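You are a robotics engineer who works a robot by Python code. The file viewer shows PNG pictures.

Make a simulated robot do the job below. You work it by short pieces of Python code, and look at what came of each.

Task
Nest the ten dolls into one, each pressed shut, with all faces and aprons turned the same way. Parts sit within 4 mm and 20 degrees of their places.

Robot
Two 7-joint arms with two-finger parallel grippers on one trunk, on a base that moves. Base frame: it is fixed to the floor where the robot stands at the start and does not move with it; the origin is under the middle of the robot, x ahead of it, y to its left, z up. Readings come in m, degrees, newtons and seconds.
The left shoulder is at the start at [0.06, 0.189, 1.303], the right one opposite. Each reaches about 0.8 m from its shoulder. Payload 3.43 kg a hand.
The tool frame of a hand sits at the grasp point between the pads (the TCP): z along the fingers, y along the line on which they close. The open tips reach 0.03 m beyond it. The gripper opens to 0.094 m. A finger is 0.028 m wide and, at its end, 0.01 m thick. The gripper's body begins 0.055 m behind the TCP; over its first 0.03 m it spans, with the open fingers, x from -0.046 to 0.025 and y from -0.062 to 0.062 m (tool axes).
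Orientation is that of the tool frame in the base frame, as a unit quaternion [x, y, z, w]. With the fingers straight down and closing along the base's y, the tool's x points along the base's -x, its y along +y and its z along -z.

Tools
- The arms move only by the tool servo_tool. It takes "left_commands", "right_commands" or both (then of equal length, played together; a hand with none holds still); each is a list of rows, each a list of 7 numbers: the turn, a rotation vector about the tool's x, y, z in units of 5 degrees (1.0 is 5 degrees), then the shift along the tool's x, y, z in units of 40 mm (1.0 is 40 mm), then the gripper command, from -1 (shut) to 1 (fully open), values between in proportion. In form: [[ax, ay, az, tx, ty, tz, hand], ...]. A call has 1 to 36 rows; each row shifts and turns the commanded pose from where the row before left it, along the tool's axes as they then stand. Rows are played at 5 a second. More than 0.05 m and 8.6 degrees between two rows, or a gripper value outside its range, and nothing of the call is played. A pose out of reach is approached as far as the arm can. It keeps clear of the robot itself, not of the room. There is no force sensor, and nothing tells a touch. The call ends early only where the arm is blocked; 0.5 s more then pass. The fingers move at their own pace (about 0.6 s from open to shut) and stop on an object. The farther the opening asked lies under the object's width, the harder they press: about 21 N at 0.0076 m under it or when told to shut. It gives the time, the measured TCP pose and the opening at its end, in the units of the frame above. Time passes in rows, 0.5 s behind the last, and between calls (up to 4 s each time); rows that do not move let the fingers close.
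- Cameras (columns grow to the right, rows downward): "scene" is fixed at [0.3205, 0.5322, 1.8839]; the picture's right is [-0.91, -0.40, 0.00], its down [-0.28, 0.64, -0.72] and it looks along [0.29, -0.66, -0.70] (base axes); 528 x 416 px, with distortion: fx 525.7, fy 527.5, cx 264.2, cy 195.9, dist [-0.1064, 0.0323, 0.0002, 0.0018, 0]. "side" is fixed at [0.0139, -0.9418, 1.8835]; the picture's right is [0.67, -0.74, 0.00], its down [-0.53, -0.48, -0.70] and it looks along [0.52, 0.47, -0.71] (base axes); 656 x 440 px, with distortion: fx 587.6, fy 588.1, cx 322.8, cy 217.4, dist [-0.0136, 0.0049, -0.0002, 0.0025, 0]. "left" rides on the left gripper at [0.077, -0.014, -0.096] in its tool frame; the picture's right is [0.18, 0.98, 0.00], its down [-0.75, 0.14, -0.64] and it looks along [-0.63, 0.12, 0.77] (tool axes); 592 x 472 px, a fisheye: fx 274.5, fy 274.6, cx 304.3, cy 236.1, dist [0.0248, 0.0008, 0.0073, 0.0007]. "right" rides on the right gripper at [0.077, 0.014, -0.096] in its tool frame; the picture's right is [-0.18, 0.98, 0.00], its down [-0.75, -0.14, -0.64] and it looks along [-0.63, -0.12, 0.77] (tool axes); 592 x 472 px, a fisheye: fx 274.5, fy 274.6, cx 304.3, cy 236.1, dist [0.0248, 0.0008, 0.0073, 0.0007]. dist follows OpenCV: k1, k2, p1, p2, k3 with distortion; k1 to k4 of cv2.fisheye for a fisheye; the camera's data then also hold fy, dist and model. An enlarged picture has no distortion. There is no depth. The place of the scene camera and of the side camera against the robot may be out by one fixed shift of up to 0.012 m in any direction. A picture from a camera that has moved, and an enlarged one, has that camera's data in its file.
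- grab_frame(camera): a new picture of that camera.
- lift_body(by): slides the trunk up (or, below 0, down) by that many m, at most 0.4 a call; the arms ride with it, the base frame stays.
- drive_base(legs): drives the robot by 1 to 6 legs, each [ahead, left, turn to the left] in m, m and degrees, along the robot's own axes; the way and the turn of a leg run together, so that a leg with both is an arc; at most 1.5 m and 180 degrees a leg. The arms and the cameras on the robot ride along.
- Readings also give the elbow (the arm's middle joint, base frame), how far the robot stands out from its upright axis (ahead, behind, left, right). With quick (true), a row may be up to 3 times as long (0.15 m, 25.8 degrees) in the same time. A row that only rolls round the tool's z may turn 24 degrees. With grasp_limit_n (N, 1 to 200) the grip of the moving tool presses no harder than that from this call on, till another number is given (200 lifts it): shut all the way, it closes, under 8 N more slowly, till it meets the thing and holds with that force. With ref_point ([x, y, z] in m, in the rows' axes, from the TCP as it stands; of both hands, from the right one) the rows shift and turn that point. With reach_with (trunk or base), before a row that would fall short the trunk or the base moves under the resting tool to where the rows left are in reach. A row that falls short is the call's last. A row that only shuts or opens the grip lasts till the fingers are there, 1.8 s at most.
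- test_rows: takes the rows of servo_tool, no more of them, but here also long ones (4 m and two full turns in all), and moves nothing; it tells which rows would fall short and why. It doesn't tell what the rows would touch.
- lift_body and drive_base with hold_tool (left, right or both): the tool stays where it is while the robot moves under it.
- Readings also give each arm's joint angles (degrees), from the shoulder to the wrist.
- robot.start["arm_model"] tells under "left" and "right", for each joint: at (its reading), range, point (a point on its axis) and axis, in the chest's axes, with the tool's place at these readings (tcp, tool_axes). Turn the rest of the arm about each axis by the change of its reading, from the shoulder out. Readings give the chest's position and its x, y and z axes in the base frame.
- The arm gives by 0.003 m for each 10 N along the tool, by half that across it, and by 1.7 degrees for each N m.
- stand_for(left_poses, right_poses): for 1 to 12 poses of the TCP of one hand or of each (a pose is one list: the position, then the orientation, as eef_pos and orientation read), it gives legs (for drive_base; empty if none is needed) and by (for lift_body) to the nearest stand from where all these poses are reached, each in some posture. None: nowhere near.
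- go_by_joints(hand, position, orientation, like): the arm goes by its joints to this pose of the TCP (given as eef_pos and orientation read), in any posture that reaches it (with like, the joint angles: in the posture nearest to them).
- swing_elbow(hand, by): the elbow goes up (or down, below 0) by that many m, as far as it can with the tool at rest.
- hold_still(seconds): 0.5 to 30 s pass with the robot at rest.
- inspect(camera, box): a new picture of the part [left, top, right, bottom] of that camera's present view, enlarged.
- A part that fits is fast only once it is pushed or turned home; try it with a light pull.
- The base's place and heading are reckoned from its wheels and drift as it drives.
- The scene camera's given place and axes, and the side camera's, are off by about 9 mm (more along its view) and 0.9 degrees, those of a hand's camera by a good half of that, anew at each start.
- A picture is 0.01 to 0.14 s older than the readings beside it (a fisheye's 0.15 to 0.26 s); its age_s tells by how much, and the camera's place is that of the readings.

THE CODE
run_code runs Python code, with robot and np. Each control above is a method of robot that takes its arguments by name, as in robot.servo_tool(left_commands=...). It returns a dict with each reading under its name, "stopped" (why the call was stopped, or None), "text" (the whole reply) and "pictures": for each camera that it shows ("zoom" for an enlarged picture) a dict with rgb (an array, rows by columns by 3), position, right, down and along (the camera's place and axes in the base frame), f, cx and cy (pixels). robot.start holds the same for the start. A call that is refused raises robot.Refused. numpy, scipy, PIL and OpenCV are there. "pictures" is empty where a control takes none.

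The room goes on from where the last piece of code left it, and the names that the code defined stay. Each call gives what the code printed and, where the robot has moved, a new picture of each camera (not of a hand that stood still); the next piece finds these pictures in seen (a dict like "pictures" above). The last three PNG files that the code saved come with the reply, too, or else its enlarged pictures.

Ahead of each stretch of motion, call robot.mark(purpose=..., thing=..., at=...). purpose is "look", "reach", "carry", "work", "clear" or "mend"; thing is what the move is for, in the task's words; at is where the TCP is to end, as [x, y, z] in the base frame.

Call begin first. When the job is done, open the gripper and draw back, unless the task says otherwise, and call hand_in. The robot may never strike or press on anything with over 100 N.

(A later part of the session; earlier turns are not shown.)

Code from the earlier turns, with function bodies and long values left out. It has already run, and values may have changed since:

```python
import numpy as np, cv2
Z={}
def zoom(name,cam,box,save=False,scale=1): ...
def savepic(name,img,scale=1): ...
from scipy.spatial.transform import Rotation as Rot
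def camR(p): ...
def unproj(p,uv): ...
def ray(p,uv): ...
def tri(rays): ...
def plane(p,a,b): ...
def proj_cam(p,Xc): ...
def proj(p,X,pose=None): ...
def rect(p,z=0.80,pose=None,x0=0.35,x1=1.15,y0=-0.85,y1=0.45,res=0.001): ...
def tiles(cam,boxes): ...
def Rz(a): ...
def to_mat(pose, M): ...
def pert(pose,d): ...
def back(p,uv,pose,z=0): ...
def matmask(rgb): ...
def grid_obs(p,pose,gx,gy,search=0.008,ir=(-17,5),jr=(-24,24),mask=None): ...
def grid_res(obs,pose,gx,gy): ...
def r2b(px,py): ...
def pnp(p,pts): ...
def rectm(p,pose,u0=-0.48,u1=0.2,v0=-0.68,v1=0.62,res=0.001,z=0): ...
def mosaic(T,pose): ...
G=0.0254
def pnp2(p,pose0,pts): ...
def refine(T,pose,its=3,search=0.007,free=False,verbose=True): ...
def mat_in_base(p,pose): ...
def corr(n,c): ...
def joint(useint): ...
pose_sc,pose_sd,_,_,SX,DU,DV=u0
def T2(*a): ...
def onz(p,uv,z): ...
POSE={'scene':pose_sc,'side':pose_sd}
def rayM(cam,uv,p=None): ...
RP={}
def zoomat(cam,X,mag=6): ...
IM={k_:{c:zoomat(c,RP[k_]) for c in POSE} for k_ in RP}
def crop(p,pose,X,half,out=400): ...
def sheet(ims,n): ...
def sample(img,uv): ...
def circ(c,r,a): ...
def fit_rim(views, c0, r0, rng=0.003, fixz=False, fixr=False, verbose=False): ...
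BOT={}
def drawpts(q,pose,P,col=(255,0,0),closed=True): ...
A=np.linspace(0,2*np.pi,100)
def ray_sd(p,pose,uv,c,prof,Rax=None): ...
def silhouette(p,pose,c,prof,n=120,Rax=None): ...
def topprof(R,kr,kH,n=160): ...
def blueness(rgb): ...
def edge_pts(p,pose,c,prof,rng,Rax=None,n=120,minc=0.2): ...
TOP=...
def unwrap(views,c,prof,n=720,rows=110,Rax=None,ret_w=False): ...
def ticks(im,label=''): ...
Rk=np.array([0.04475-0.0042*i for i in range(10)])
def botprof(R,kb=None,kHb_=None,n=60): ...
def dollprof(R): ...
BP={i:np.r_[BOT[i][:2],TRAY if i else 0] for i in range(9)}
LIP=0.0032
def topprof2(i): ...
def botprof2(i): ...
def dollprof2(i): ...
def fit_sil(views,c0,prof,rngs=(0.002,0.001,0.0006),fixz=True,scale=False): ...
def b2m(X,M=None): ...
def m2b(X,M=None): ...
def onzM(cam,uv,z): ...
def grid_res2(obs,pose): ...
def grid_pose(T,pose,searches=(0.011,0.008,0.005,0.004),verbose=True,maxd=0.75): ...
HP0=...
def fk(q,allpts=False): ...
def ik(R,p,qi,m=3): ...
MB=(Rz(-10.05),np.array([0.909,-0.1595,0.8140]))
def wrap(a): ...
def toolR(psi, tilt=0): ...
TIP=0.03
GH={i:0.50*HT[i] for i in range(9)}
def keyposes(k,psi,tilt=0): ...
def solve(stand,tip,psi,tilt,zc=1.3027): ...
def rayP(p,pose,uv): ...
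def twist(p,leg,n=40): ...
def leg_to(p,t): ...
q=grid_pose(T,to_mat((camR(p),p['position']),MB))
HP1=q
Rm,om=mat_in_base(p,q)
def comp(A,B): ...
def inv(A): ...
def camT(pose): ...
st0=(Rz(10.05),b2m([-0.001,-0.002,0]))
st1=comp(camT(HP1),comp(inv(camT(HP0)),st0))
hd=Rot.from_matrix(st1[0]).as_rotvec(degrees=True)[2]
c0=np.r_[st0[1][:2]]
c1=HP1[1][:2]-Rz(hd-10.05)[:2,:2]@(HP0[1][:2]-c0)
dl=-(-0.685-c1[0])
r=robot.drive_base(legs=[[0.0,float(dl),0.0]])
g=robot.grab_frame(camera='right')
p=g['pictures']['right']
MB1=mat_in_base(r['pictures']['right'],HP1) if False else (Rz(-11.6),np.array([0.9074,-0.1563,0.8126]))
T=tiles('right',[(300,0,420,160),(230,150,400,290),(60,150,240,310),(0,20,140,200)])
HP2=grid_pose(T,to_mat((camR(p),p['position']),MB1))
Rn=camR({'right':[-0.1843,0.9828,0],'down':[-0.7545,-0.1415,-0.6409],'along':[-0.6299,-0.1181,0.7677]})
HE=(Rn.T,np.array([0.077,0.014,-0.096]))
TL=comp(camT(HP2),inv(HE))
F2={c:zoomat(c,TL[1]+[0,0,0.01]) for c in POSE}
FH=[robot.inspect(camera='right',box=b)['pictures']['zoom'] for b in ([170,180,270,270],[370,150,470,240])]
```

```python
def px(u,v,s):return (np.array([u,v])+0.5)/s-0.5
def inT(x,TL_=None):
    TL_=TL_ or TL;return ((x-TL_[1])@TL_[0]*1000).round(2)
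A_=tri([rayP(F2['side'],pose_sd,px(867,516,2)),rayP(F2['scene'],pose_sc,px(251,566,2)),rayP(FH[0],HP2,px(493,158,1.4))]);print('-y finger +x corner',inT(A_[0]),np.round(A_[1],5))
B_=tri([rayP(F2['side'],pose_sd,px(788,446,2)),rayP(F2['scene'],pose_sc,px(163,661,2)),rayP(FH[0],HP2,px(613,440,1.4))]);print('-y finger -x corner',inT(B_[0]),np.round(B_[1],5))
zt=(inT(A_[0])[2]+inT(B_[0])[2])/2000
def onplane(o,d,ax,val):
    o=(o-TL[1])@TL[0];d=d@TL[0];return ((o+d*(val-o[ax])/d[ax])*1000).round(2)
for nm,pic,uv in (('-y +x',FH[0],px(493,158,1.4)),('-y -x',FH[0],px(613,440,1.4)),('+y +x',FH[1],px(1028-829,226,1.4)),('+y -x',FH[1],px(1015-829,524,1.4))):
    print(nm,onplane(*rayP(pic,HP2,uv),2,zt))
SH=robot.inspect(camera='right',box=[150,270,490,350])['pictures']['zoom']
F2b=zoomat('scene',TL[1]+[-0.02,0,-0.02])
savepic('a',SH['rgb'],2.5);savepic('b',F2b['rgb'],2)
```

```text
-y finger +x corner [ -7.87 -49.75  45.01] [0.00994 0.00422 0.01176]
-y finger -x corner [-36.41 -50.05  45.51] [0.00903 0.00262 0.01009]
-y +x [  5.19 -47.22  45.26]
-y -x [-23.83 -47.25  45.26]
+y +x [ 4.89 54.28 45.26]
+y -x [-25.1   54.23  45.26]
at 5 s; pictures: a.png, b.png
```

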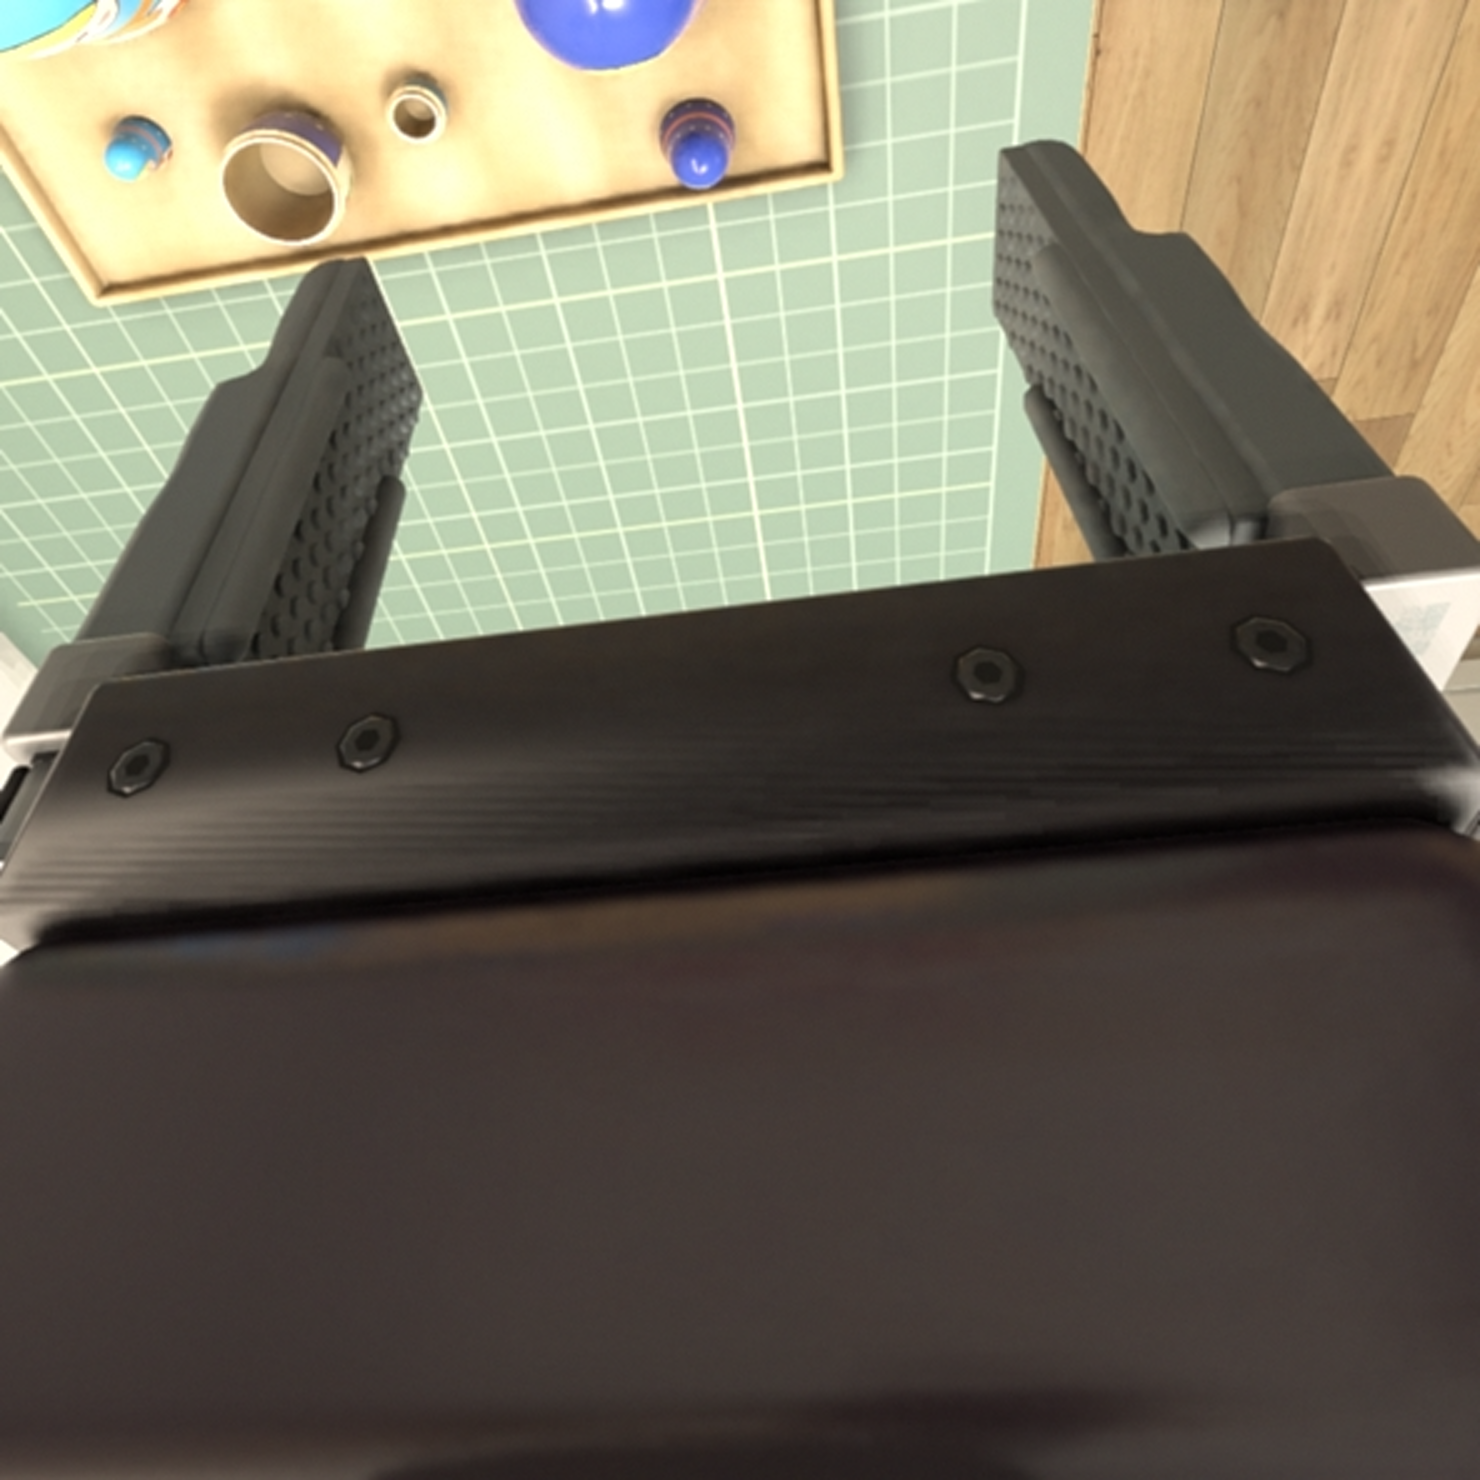

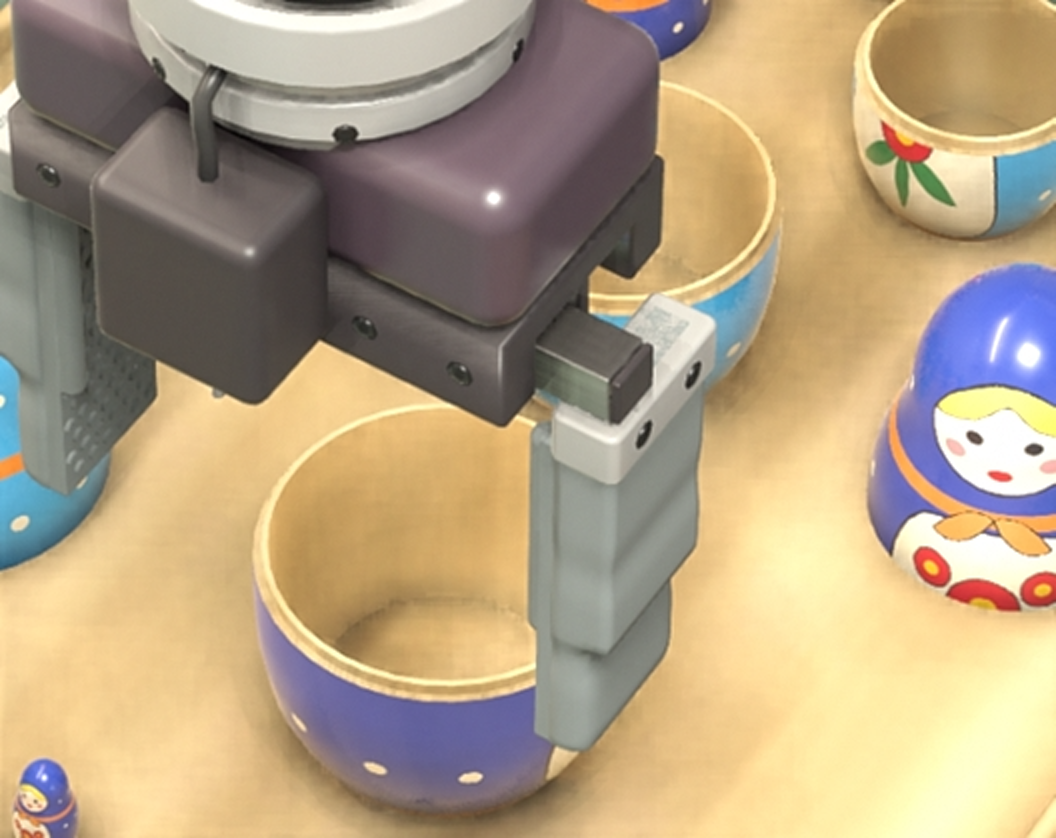

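```python
HP2=grid_pose(T,(HP2[0],HP2[1]+[0,G,0]),searches=(0.005,0.004))
TL=comp(camT(HP2),inv(HE))
A_=tri([rayP(F2['side'],pose_sd,px(867,516,2)),rayP(F2['scene'],pose_sc,px(251,566,2)),rayP(FH[0],HP2,px(493,158,1.4))]);print('-y finger +x corner',inT(A_[0]),np.round(A_[1],5))
B_=tri([rayP(F2['side'],pose_sd,px(788,446,2)),rayP(F2['scene'],pose_sc,px(163,661,2)),rayP(FH[0],HP2,px(613,440,1.4))]);print('-y finger -x corner',inT(B_[0]),np.round(B_[1],5))
zt=(inT(A_[0])[2]+inT(B_[0])[2])/2000
for nm,pic,uv in (('-y +x',FH[0],px(493,158,1.4)),('-y -x',FH[0],px(613,440,1.4)),('+y +x',FH[1],px(1028-829,226,1.4)),('+y -x',FH[1],px(1015-829,524,1.4))):
    print(nm,onplane(*rayP(pic,HP2,uv),2,zt))
print('+y -x corner',inT(tri([rayP(F2b,pose_sc,px(535,738,2)),rayP(FH[1],HP2,px(1015-829,524,1.4))])[0]))
SCR=[]
for a,b in (((806,133),(138,766)),((499,263),(987,674)),((407,302),(1270,644))):
    x,e=tri([rayP(F2['side'],pose_sd,px(*a,2)),rayP(SH,HP2,px(*b,2.5))]);print('screw',inT(x),np.round(e,5));SCR.append(inT(x))
xs=np.mean([s_[0] for s_ in SCR])/1000;zs=np.mean([s_[2] for s_ in SCR])/1000
for b in ((138,766),(367,741),(987,674),(1270,644)):print(onplane(*rayP(SH,HP2,px(*b,2.5)),0,xs))
for b in ((144,342),(461,494),(556,541)):print('back screws',onplane(*rayP(F2['scene'],pose_sc,px(*b,2)),2,zs))
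q=dict(SH);q['rgb']=SH['rgb'].copy();q=crop(q,HP2,BOT[5][:3]+[-.02,0,0],0.09,900)
for i in (5,8):drawpts(q,HP2,circ(BOT[i][:3],BOT[i][3],A))
uv,_=silhouette(q,HP2,TOP[8],topprof2(8));cv2.polylines(q['rgb'],[np.round(uv*16).astype(np.int32)],True,(255,0,0),1,cv2.LINE_AA,4)
savepic('a',q['rgb'])
```

```text
grid 1337 mad 0.018 cam [-311.58  -80.38  381.62] sig mm [0.01 0.01 0.01]
-y finger +x corner [  8.61 -46.88  39.44] [0.00154 0.00069 0.00215]
-y finger -x corner [-18.3  -46.66  38.9 ] [0.00171 0.0009  0.00237]
-y +x [  8.28 -44.58  39.17]
-y -x [-19.48 -44.61  39.17]
+y +x [ 8.   52.54 39.17]
+y -x [-20.7   52.5   39.17]
+y -x corner [-20.12  50.87  37.48]
screw [  9.91 -44.4  -48.75] [0.00108 0.00108]
screw [ 26.31  24.47 -60.95] [0.00028 0.00028]
screw [ 24.25  41.22 -59.48] [0.00038 0.00038]
[ 20.16 -34.73 -57.03]
[ 20.16 -17.16 -57.03]
[ 20.16  25.67 -57.08]
[ 20.16  43.17 -57.14]
back screws [-30.06 -38.58 -56.39]
back screws [-30.08  22.34 -56.39]
back screws [-30.34  40.21 -56.39]
at 5 s; pictures: a.png
```

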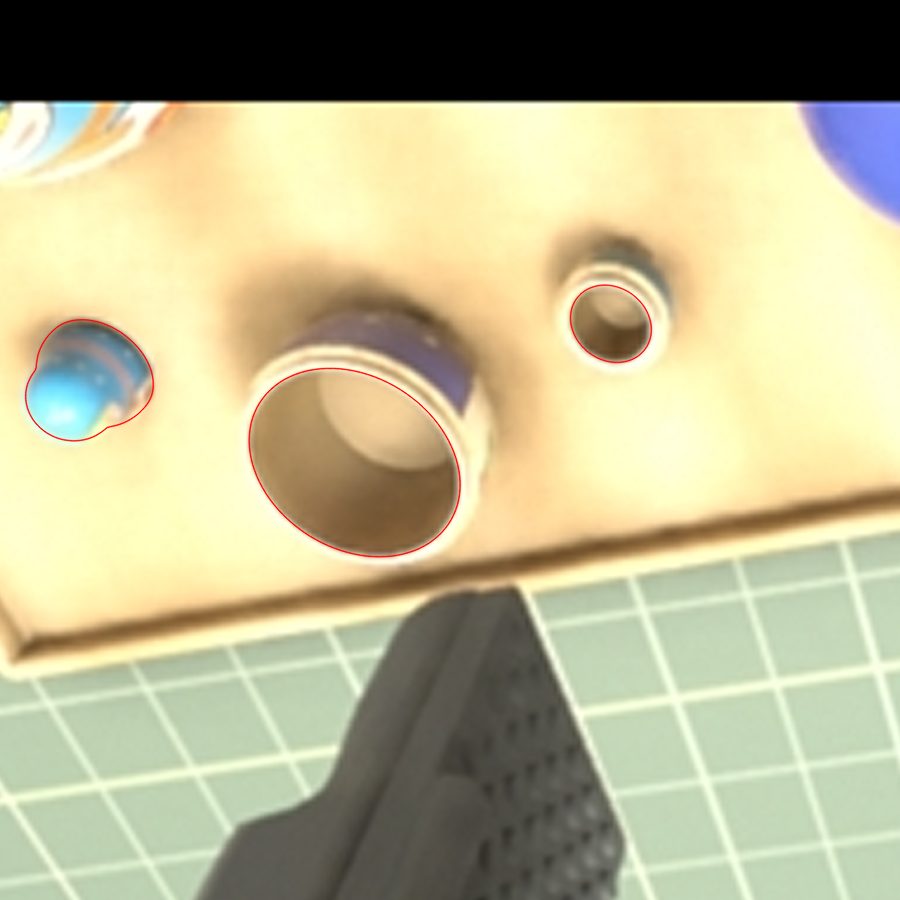

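```python
r=robot.hold_still(seconds=1.5);print(r['text']);last=r
T=tiles('right',[(300,0,420,160),(230,150,400,290),(60,150,240,310),(0,20,140,200)])
HP2=grid_pose(T,HP2,searches=(0.008,0.005,0.004));TL=comp(camT(HP2),inv(HE));print(TL[1],TL[0].round(4))
F2={'scene':zoomat('scene',TL[1]+[-0.0,0,-0.005]),'side':zoomat('side',TL[1]+[0,0,0.02])}
FH=[robot.inspect(camera='right',box=b)['pictures']['zoom'] for b in ([170,180,270,270],[370,150,470,240])]
SH=robot.inspect(camera='right',box=[150,270,490,350])['pictures']['zoom']
savepic('a',F2['scene']['rgb'],2);savepic('b',F2['side']['rgb'],2)
```

```text
time: 7.0
left_eef_pos: [0.2716, 0.0151, 1.1366]
left_orientation: [-0.635, 0.772, 0.0, -0.001]
left_opening: 0.0939
left_joint angles: [-36.9, 26.1, 9.2, 113.3, 0.0, 31.5, 36.9]
left_elbow: [0.1433, -0.0989, 1.5556]
right_eef_pos: [0.6101, -0.1229, 1.0953]
right_orientation: [-0.635, 0.773, 0.0, -0.002]
right_opening: 0.094
right_joint angles: [42.1, 15.7, 27.4, 118.6, 0.0, 18.4, -42.1]
right_elbow: [0.5176, -0.1942, 1.5454]
trunk travel left (down, up): [-0.875, 0.115]
robot x, y, heading: [0.1749, -0.3214, 78.8]
stands out: [0.404, 0.262, 0.279, 0.45]
chest position: [0.1772, -0.3214, 1.303]
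chest axes: [[0.1939, 0.981, -0.001], [-0.981, 0.1939, 0.0011], [0.0013, 0.0008, 1.0]]
grid 1332 mad 0.017 cam [-309.89  -80.22  380.98] sig mm [0.01 0.01 0.01]
[-0.29720275 -0.00297024  0.28499777] [[ 1.250e-02 -9.999e-01 -3.600e-03]
 [-9.999e-01 -1.250e-02  8.000e-04]
 [-8.000e-04  3.600e-03 -1.000e+00]]
at 7 s; pictures: scene, right, left, side, a.png, b.png
```

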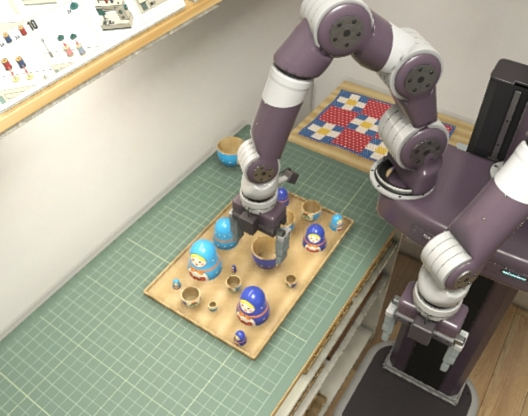

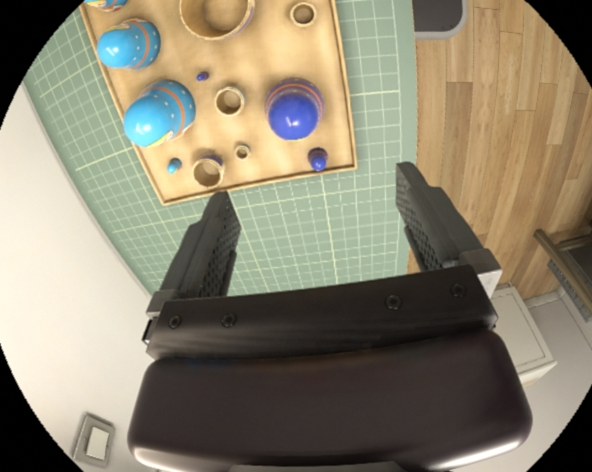

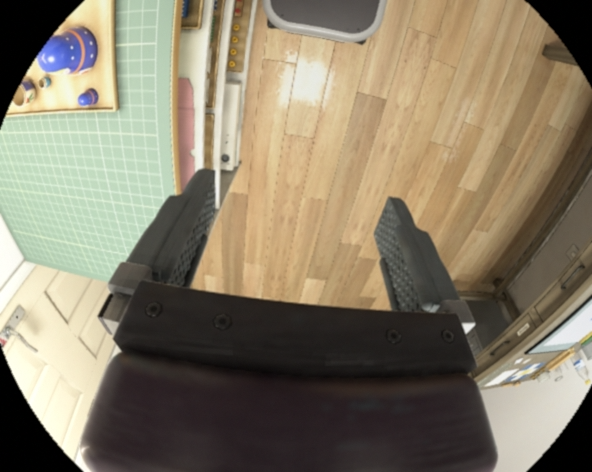

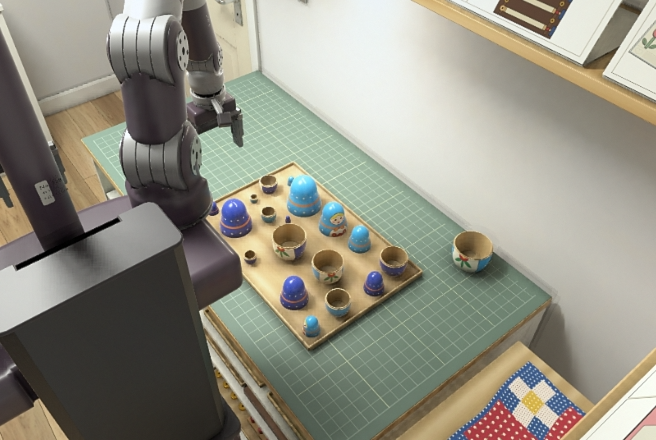

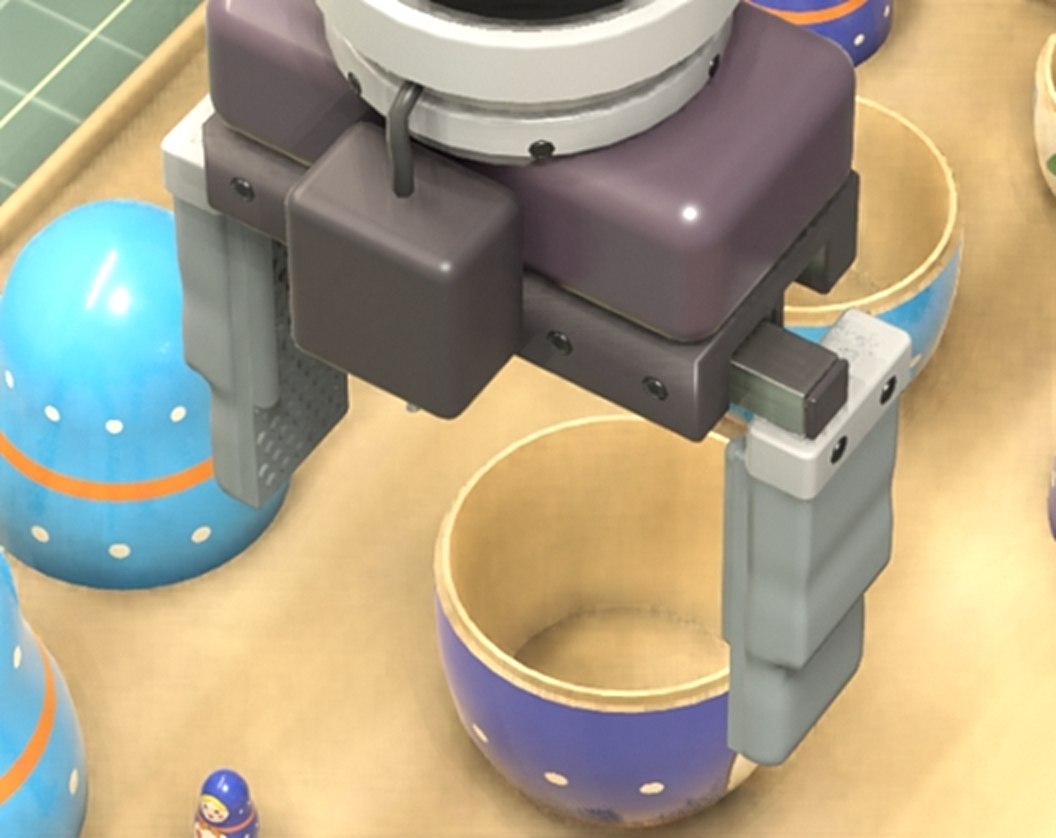

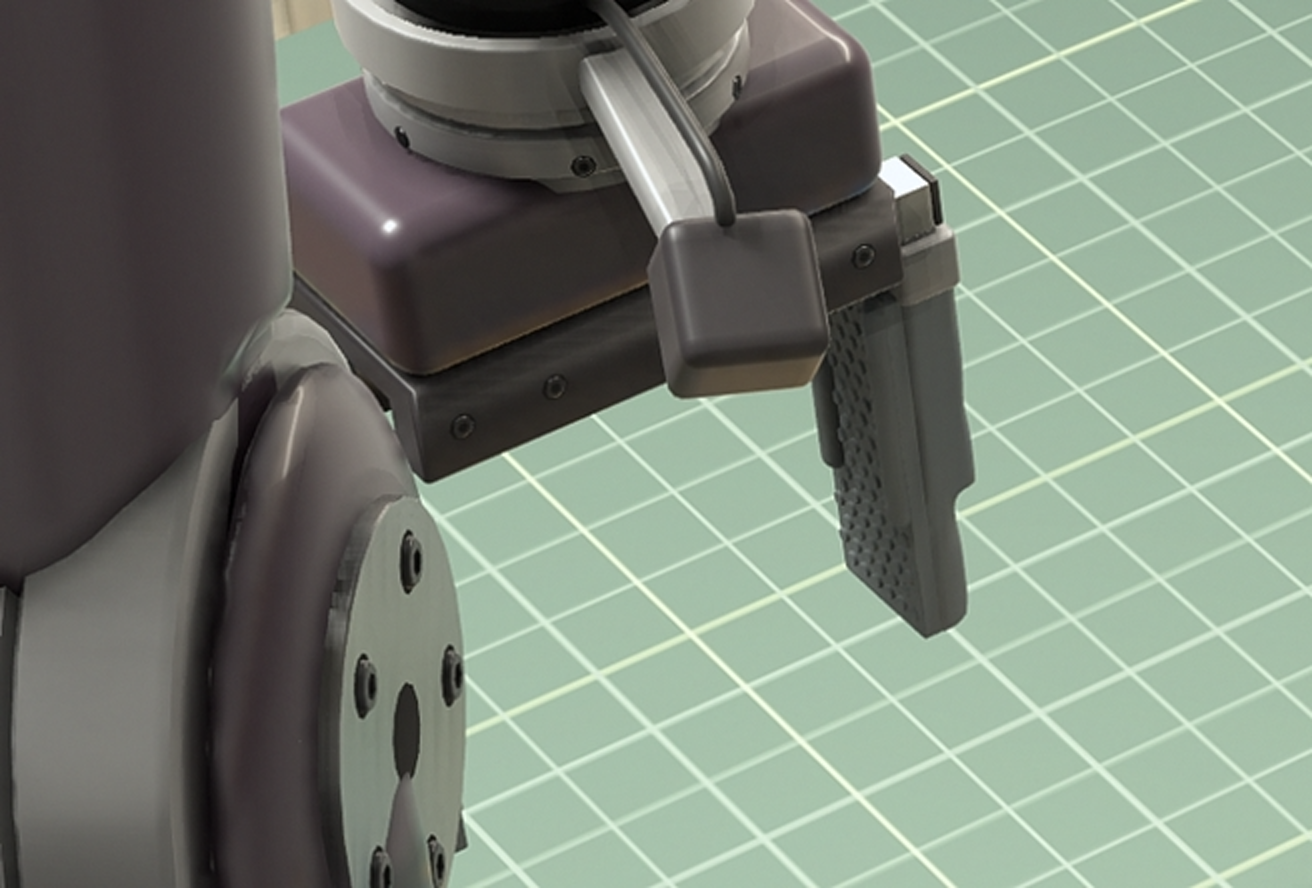

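```python
A_=tri([rayP(F2['side'],pose_sd,px(926,637,2)),rayP(F2['scene'],pose_sc,px(347,412,2)),rayP(FH[0],HP2,px(493,158,1.4))]);print('-y finger +x corner',inT(A_[0]),np.round(A_[1],5))
B_=tri([rayP(F2['side'],pose_sd,px(846,566,2)),rayP(F2['scene'],pose_sc,px(259,506,2)),rayP(FH[0],HP2,px(613,440,1.4))]);print('-y finger -x corner',inT(B_[0]),np.round(B_[1],5))
zt=(inT(A_[0])[2]+inT(B_[0])[2])/2000
for nm,pic,uv in (('-y +x',FH[0],px(493,158,1.4)),('-y -x',FH[0],px(613,440,1.4)),('+y +x',FH[1],px(1028-829,226,1.4)),('+y -x',FH[1],px(1015-829,524,1.4))):
    print(nm,onplane(*rayP(pic,HP2,uv),2,zt))
print('+y -x corner',inT(tri([rayP(F2['scene'],pose_sc,px(728,748,2)),rayP(FH[1],HP2,px(1015-829,524,1.4))])[0]))
SCR=[]
for a,b in (((863,255),(138,766)),((555,386),(987,674)),((463,426),(1270,644))):
    x,e=tri([rayP(F2['side'],pose_sd,px(*a,2)),rayP(SH,HP2,px(*b,2.5))]);print('screw',inT(x),np.round(e,5));SCR.append(inT(x))
xs=np.mean([s_[0] for s_ in SCR[1:]])/1000;zs=np.mean([s_[2] for s_ in SCR[1:]])/1000
for b in ((138,766),(367,741),(987,674),(1270,644)):print(onplane(*rayP(SH,HP2,px(*b,2.5)),0,xs))
for b in ((242,188),(559,342),(654,388)):print('back screws',onplane(*rayP(F2['scene'],pose_sc,px(*b,2)),2,zs))
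for b in ((863,255),(555,386),(463,426)):print('front screws',onplane(*rayP(F2['side'],pose_sd,px(*b,2)),2,zs))
```

```text
-y finger +x corner [  9.13 -43.83  37.89] [0.00015 0.00029 0.00023]
-y finger -x corner [-17.7  -43.62  37.35] [0.00039 0.0001  0.0004 ]
-y +x [  9.07 -43.91  37.62]
-y -x [-18.38 -43.94  37.62]
+y +x [ 8.79 52.1  37.62]
+y -x [-19.58  52.06  37.62]
+y -x corner [-19.02  52.4   37.2 ]
screw [ 19.99 -34.93 -56.83] [7.e-05 7.e-05]
screw [ 19.31  25.87 -56.35] [0.00012 0.00012]
screw [ 19.32  43.68 -56.31] [0.00021 0.00021]
[ 19.31 -35.45 -56.45]
[ 19.31 -17.62 -56.45]
[ 19.31  25.84 -56.5 ]
[ 19.31  43.6  -56.57]
back screws [-28.59 -35.23 -56.33]
back screws [-28.97  26.06 -56.33]
back screws [-29.05  43.84 -56.33]
front screws [ 19.46 -35.26 -56.33]
front screws [ 19.47  25.93 -56.33]
front screws [ 19.68  43.81 -56.33]
at 7 s; pictures: none, as the robot has not moved
```

```python
HE=(Rn.T,np.array([0.077+0.0048,0.014-0.0042,-0.096-0.0075]))
ACT=comp(camT(HP2),inv(HE));print(ACT[1])
def psi_of(R):return np.degrees(np.arctan2(-R[0,1],R[1,1]))+180   # from the closing axis
SHO=np.array([-0.4955,-0.228]);stand=(-0.684,-0.288,90.4)
# world objects: name -> dict(kind,i,p)
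OBJ={}
for i in range(9):
    OBJ['T%d'%i]=dict(kind='top',i=i,p=TOP[i].copy());OBJ['B%d'%i]=dict(kind='bot',i=i,p=BP[i].copy())
OBJ['D9']=dict(kind='doll',i=9,p=TOP[9].copy())
def prof_of(kind,i):
    if kind=='top':return topprof2(i)
    if kind=='doll':return dollprof2(i)
    h,r=botprof2(i);return np.r_[h,h[-1]+1e-5,h[-1]+LIP],np.r_[r,r[-1]-.0017,r[-1]-.0017]
def gboxes(w):
    a=w/2;B=[]
    for s in (1,-1):
        for y1,z0,z1 in ((a+.0115,.012,.03),(a+.0175,-.058,.012)):
            B.append(((-.0145,min(s*a,s*y1),z0),(.0145,max(s*a,s*y1),z1)))
    B+=[((-.025,-.053,-.085),(.025,.053,-.055)),((-.048,-.02,-.10),(-.02,.02,-.055)),((-.03,-.056,-.115),(.03,.056,-.075)),((-.042,-.042,-.26),(.042,.042,-.115)),((.066,-.008,-.128),(.106,.03,-.09))]
    return B
def gpoints(w):
    out=[]
    for j,(a,b) in enumerate(gboxes(w)):
        st=0.005 if j<4 else 0.012
        g=np.stack(np.meshgrid(*[np.linspace(a[k],b[k],max(2,int((b[k]-a[k])/st)+1)) for k in range(3)],indexing='ij'),-1).reshape(-1,3)
        out.append(g[((g==np.array(a))|(g==np.array(b))).any(1)])
    return np.vstack(out)
def dist_obj(P,o):
    h,r=prof_of(o['kind'],o['i']);h=np.r_[h[::4],h[-1]];r=np.r_[r[::4],r[-1]]
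    d=P-o['p'];rho=np.hypot(d[:,0],d[:,1]);m=(rho<r.max()+.05)&(d[:,2]<h[-1]+.05)
    if not m.any():return 0.05
    rho=rho[m];z=d[m,2]
    dd=np.hypot(np.maximum(rho[:,None]-r[None],0),z[:,None]-h[None]).min(1)
    ins=(z<h[-1])&(rho<np.interp(z,h,r));dd[ins]=-0.001
    return min(dd.min(),0.05)
def tpose(tip,psi,tilt=0):
    R=toolR(psi,tilt);return R,np.array(tip)-R[:,2]*TIP
def heldpts(kind,i,gh):
    h,r=prof_of(kind,i);j=np.linspace(0,len(h)-1,9).astype(int);a=np.linspace(0,2*np.pi,24,endpoint=False)
    return np.stack([r[j,None]*np.cos(a),r[j,None]*np.sin(a),h[j,None]+0*a-gh],-1).reshape(-1,3)
def clearance(tip,psi,tilt,w,skip=(),held=None,objs=None):
    R,o=tpose(tip,psi,tilt);P=gpoints(w)@R.T+o
    if held is not None:P=np.vstack([P,held+tip])
    best=(0.165-P[:,0].max(),'wall')
    for n,ob in (objs or OBJ).items():
        if n in skip or np.linalg.norm(ob['p'][:2]-tip[:2])>0.2:continue
        best=min(best,(dist_obj(P,ob),n))
    return best
def headw(k):return 2*Rk[k]*0.765
WO={k:min(0.09,headw(k)+0.012) for k in range(10)}
psis=np.arange(-20,400,10);cost={}
for k in range(9,1,-1):
    objs={n:o for n,o in OBJ.items() if o['i']<=k};row=[]
    for ps in psis:
        c=0;mc=1
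        for nm,tip,psi in keyposes(k,ps):
            al=np.degrees(np.arctan2(*(tip[:2]-SHO)[::-1]));j7=180+al-psi
            if abs(j7)>160:c+=1e4
        if c==0:
            for nm,tip,psi in keyposes(k,ps):
                cl=clearance(tip,psi,0,WO[k] if nm!='close' else headw(k),skip=('T%d'%k,'D%d'%k,'B%d'%k)+(('B%d'%(k-1),) if nm=='in' else ()),objs=objs)[0];mc=min(mc,cl)
            c+=max(0,0.012-mc)*1e4
        row.append((c,mc))
    cost[k]=np.array(row);print(k,' '.join('%d:%d'%(p_,m*1000) for p_,(c,m) in zip(psis,row) if c<1e4))
best={270.7:(0,[])}
for k in range(9,1,-1):
    nb={}
    for ps,(c,_) in zip(psis,cost[k]):
        if c>=1e4:continue
        v=min((b[0]+c+abs(ps-e)*0.2+max(0,abs(ps-e)-45),b[1]+[int(ps)]) for e,b in best.items());nb[keyposes(k,ps)[-1][2]]=v
    best=nb
v=min((b[0]+abs(78-e)*0.2+max(0,abs(78-e)-45),b[1]) for e,b in best.items());print(v)
PSI=dict(zip(range(9,1,-1),v[1]));print({k:[int(a[2]) for a in keyposes(k,PSI[k])] for k in PSI})
```

```text
[-0.30148947  0.00178288  0.277517  ]
9 200:5 210:5 220:6 230:6 240:4 250:4 260:5 270:6 280:7 290:10 300:10 310:8 320:6 330:6 340:8 350:5 360:4
8 230:4 240:5 250:7 260:7 270:5 280:4 290:5 300:8 310:8 320:10 330:13 340:16 350:16 360:14 370:14
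7 80:16 90:17 100:20 110:24 120:24 130:20 140:16 150:12 160:10 170:10 180:11 190:13 200:13 210:11 220:10 230:11 240:13 250:16 260:16 270:17 280:20 290:24 300:24 310:20 320:16 330:12 340:10 350:10 360:11
6 120:10 130:12 140:16 150:20 160:20 170:21 180:25 190:25 200:26 210:28 220:22 230:17 240:12 250:10 260:10 270:12 280:12 290:10 300:10
5 10:29 20:27 30:23 40:18 50:12 60:6 70:2 80:-1 90:-1 100:1 110:1 120:-1 130:-1 140:3 150:8 160:14 170:20 180:24 190:29 200:27 210:23 220:18 230:12
4 20:14 30:13 40:16 50:19 60:24 70:30 80:36 90:36 100:33 110:31 120:31 130:28 140:23 150:18 160:15 170:13 180:14 190:15 200:14 210:13 220:16 230:19 240:24 250:30 260:36 270:36 280:33 290:31 300:31
3 30:39 40:32 50:25 60:19 70:16 80:15 90:17 100:17 110:15 120:16 130:20 140:26 150:33 160:40 170:46 180:50 190:46
2 90:41 100:39 110:39 120:41 130:36 140:30 150:25 160:21 170:19 180:20 190:21 200:19 210:20 220:24 230:28 240:34 250:39 260:39 270:41 280:39 290:39 300:41 310:36 320:30 330:25 340:21
(np.float64(207.99211720913567), [300, 230, 150, 130, 50, 90, 70, 170])
{9: [300, 172], 8: [230, 69, 187], 7: [150, 150, 163], 6: [130, 68, 119], 5: [50, 197, 135], 4: [90, 104, 108], 3: [70, 49, 206], 2: [170, 156, 117]}
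at 7 s; pictures: none, as the robot has not moved
```

```python
def sstep(s):s=np.clip(s,0,1);return s*s*(3-2*s)
from math import comb
def bez(C,s):
    n=len(C)-1;return sum(comb(n,k)*(s**k*(1-s)**(n-k))[:,None]*C[k] for k in range(n+1))
def dense(S0_,S1_,zc=None,up=0.0,down=0.0,wwin=(0.1,0.7)):
    # state=[x,y,z,psi,tilt,w] of the fingertip centre
    a=np.array(S0_,float);b=np.array(S1_,float);a1=a.copy();a1[2]+=up;b1=b.copy();b1[2]+=down
    s=np.linspace(0,1,200)
    za=a1[2]-0.0 if zc is None else max(zc,a1[2]);zb=b1[2] if zc is None else max(zc,b1[2])
    if zc is None: za=a1[2]*.6+b1[2]*.4;zb=a1[2]*.3+b1[2]*.7
    M=bez(np.array([a1[:3],[*a[:2],za],[*a[:2],za],[*b[:2],zb],[*b[:2],zb],b1[:3]]),s)
    ang=a[3:5]+sstep((s-0.03)/0.9)[:,None]*(b[3:5]-a[3:5]);w=a[5]+sstep((s-wwin[0])/(wwin[1]-wwin[0]))*(b[5]-a[5])
    D=np.c_[M,ang,w]
    if up>0:D=np.vstack([np.linspace(a,a1,30)[:-1],D])
    if down>0:D=np.vstack([D,np.linspace(b1,b,30)[1:]])
    return D
def timed(D,v=0.04,om=8.2,ein=1.5,eout=2.5,minrows=2):
    d=np.diff(D,axis=0);u=np.r_[0,np.cumsum(np.maximum(np.linalg.norm(d[:,:3],axis=1)/v,np.hypot(d[:,3],d[:,4])/om)+1e-9)];Lr=u[-1]
    n=max(minrows,int(np.ceil(Lr+(ein+eout)/2)));t=np.linspace(0,n,n*40+1)
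    sp=np.minimum(1,np.minimum(t/ein+1e-3,(n-t)/eout+1e-3));c=np.r_[0,np.cumsum((sp[1:]+sp[:-1])/2)];c=c/c[-1]*Lr
    uu=c[40::40];return np.stack([np.interp(uu,u,D[:,k]) for k in range(6)],1)
def rows_of(S0_,path):
    rows=[];R0,o0=tpose(S0_[:3],S0_[3],S0_[4])
    for s in path:
        R1,o1=tpose(s[:3],s[3],s[4])
        rows.append([*(Rot.from_matrix(R0.T@R1).as_rotvec(degrees=True)/5),*(R0.T@(o1-o0)/0.04),float(np.clip(s[5]/0.047-1,-1,1))]);R0,o0=R1,o1
    return [[float(x) for x in r_] for r_ in rows]
def pathclear(S0_,path,skip=(),held=None,wheld=None,off=np.zeros(3)):
    Pp=np.vstack([S0_,path]);Q=np.vstack([np.linspace(Pp[i],Pp[i+1],3)[:-1] for i in range(len(Pp)-1)]+[Pp[-1:]])
    res=[clearance(s[:3]+off,s[3],s[4],wheld or s[5],skip,held) for s in Q]
    out={}
    for j,(c,n) in enumerate(res):
        if c<0.025 and (n not in out or c*1000<out[n][0]):out[n]=(round(float(c*1000),1),j/2)
    return out
def state_of(T_):
    R,o=T_;psi=np.degrees(np.arctan2(R[0,1],-R[1,1]));x=Rz(-psi)@R;return np.r_[o+R[:,2]*TIP,psi,np.degrees(np.arctan2(-x[0,2],-x[2,2]))]
print(state_of(ACT),state_of(tpose([0,0,0],100,15)))
CMD=np.r_[state_of(ACT)[:3],state_of(ACT)[3]%360,0,0.094]
tgt=np.r_[TOP[9]+[0,0,0.0253+0.010],300,0,WO[9]]
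path=timed(dense(CMD,tgt,down=0.03));print(len(path),pathclear(CMD,path));print(path.round(3))
print(robot.test_rows(right_commands=rows_of(CMD,path))['text'])
```

```text
[-3.01597861e-01  1.80682290e-03  2.47517210e-01 -8.92838748e+01
  4.83157028e-02] [  0.   0.   0. 100.  15.]
9 {'T0': (14.1, 9.0)}
[[-3.02000e-01  2.00000e-03  2.34000e-01  2.70729e+02  0.00000e+00
   9.40000e-02]
 [-2.95000e-01 -2.00000e-03  1.99000e-01  2.73152e+02  0.00000e+00
   9.00000e-02]
 [-2.71000e-01 -1.50000e-02  1.71000e-01  2.79477e+02  0.00000e+00
   6.60000e-02]
 [-2.40000e-01 -3.20000e-02  1.52000e-01  2.85967e+02  0.00000e+00
   4.20000e-02]
 [-2.09000e-01 -4.90000e-02  1.33000e-01  2.92335e+02  0.00000e+00
   2.50000e-02]
 [-1.82000e-01 -6.40000e-02  1.09000e-01  2.98438e+02  0.00000e+00
   2.20000e-02]
 [-1.75000e-01 -6.80000e-02  7.20000e-02  3.00000e+02  0.00000e+00
   2.20000e-02]
 [-1.75000e-01 -6.80000e-02  4.80000e-02  3.00000e+02  0.00000e+00
   2.20000e-02]
 [-1.75000e-01 -6.80000e-02  4.00000e-02  3.00000e+02  0.00000e+00
   2.20000e-02]]
every row is in reach
at 7 s; pictures: scene, side
```

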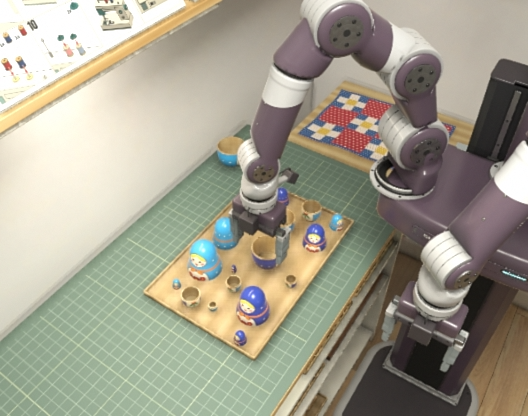

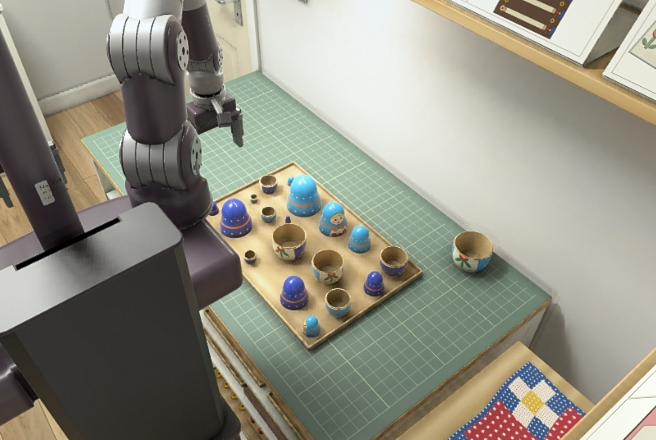

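```python
LOG=[]
def go(path,**kw):
    global CMD,last
    path=np.atleast_2d(path);r=robot.servo_tool(right_commands=rows_of(CMD,path),**kw);CMD=path[-1].copy();last=r
    extra=[l for l in r['text'].split('\n') if not any(l.startswith(k) for k in ('time','left_','right_','trunk','robot x','stands','chest'))]
    print('t',r['time'],'stopped',r['stopped'],extra,'eef',r['right_eef_pos'],'q',r['right_orientation'],'open',r['right_opening'],'J',r['right_joint angles'],'chest',r['chest position'][2])
    return r
def tcp_base(s):return m2b(tpose(s[:3],s[3],s[4])[1],MBn).round(3).tolist()
Rb=Rot.from_quat(last['right_orientation']).as_matrix();yaw=state_of((Rb,np.zeros(3)))[3]-state_of(ACT)[3];MBn=(Rz(yaw),np.array(last['right_eef_pos'])-Rz(yaw)@ACT[1]);print(wrap(yaw),MBn[1])
robot.mark(purpose='reach',thing='smallest doll',at=tcp_base(np.r_[TOP[9]+[0,0,GH[9]],300,0]))
r=go(path)
def eef_state(r):
    return state_of(comp(inv(MBn),(Rot.from_quat(r['right_orientation']).as_matrix(),np.array(r['right_eef_pos']))))
print(CMD,eef_state(r))
```

```text
-11.911867292083514 [ 0.90472927 -0.18687398  0.817783  ]
t 9.8 stopped None ["right joints allow a turn about the tool's z of: [280.0, -80.0]"] eef [0.7184, -0.2175, 0.891] q [0.809, -0.588, 0.0, 0.004] open 0.0223 J [65.4, 55.9, 32.1, 86.1, -1.6, 6.0, -93.0] chest 1.3029
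[-1.75467025e-01 -6.81373474e-02  4.04000000e-02  3.00000000e+02
  0.00000000e+00  2.22510000e-02] [-1.76093469e-01 -6.86452220e-02  4.32179645e-02 -6.01100553e+01
 -2.69466683e-01]
at 10 s; pictures: scene, right, side
```

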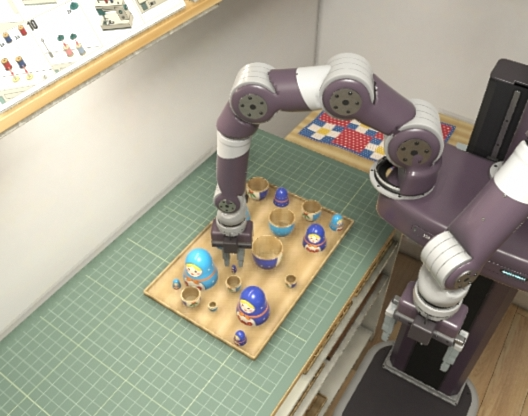

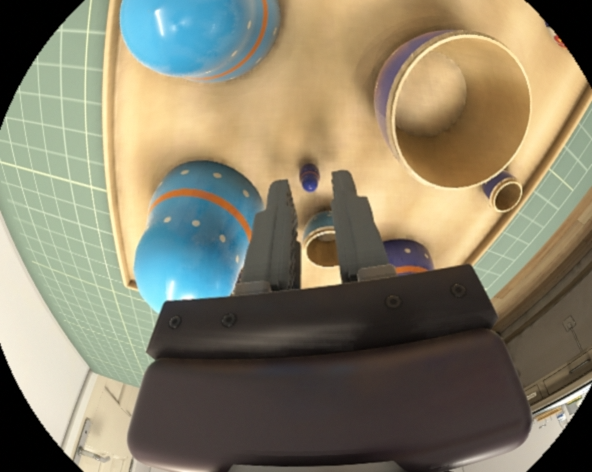

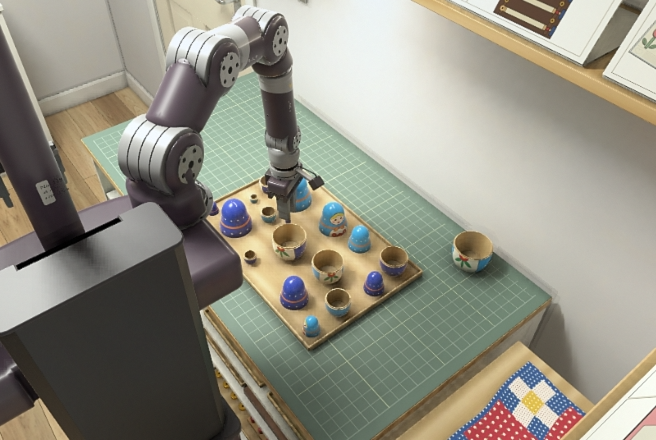

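```python
n1={c:zoomat(c,RP['T0'],4) for c in POSE}
ims=[]
for c in POSE:
    for src in (IM['T0'][c],n1[c]):
        q=crop(src,POSE[c],TOP[0]+[0,0,0.03],0.11,600);uv,_=silhouette(q,POSE[c],TOP[0],topprof2(0))
        cv2.polylines(q['rgb'],[np.round(uv*16).astype(np.int32)],True,(255,0,0),1,cv2.LINE_AA,4);ims.append(q['rgb'])
savepic('a',sheet(ims,2))
```

```text
at 10 s; pictures: a.png
```

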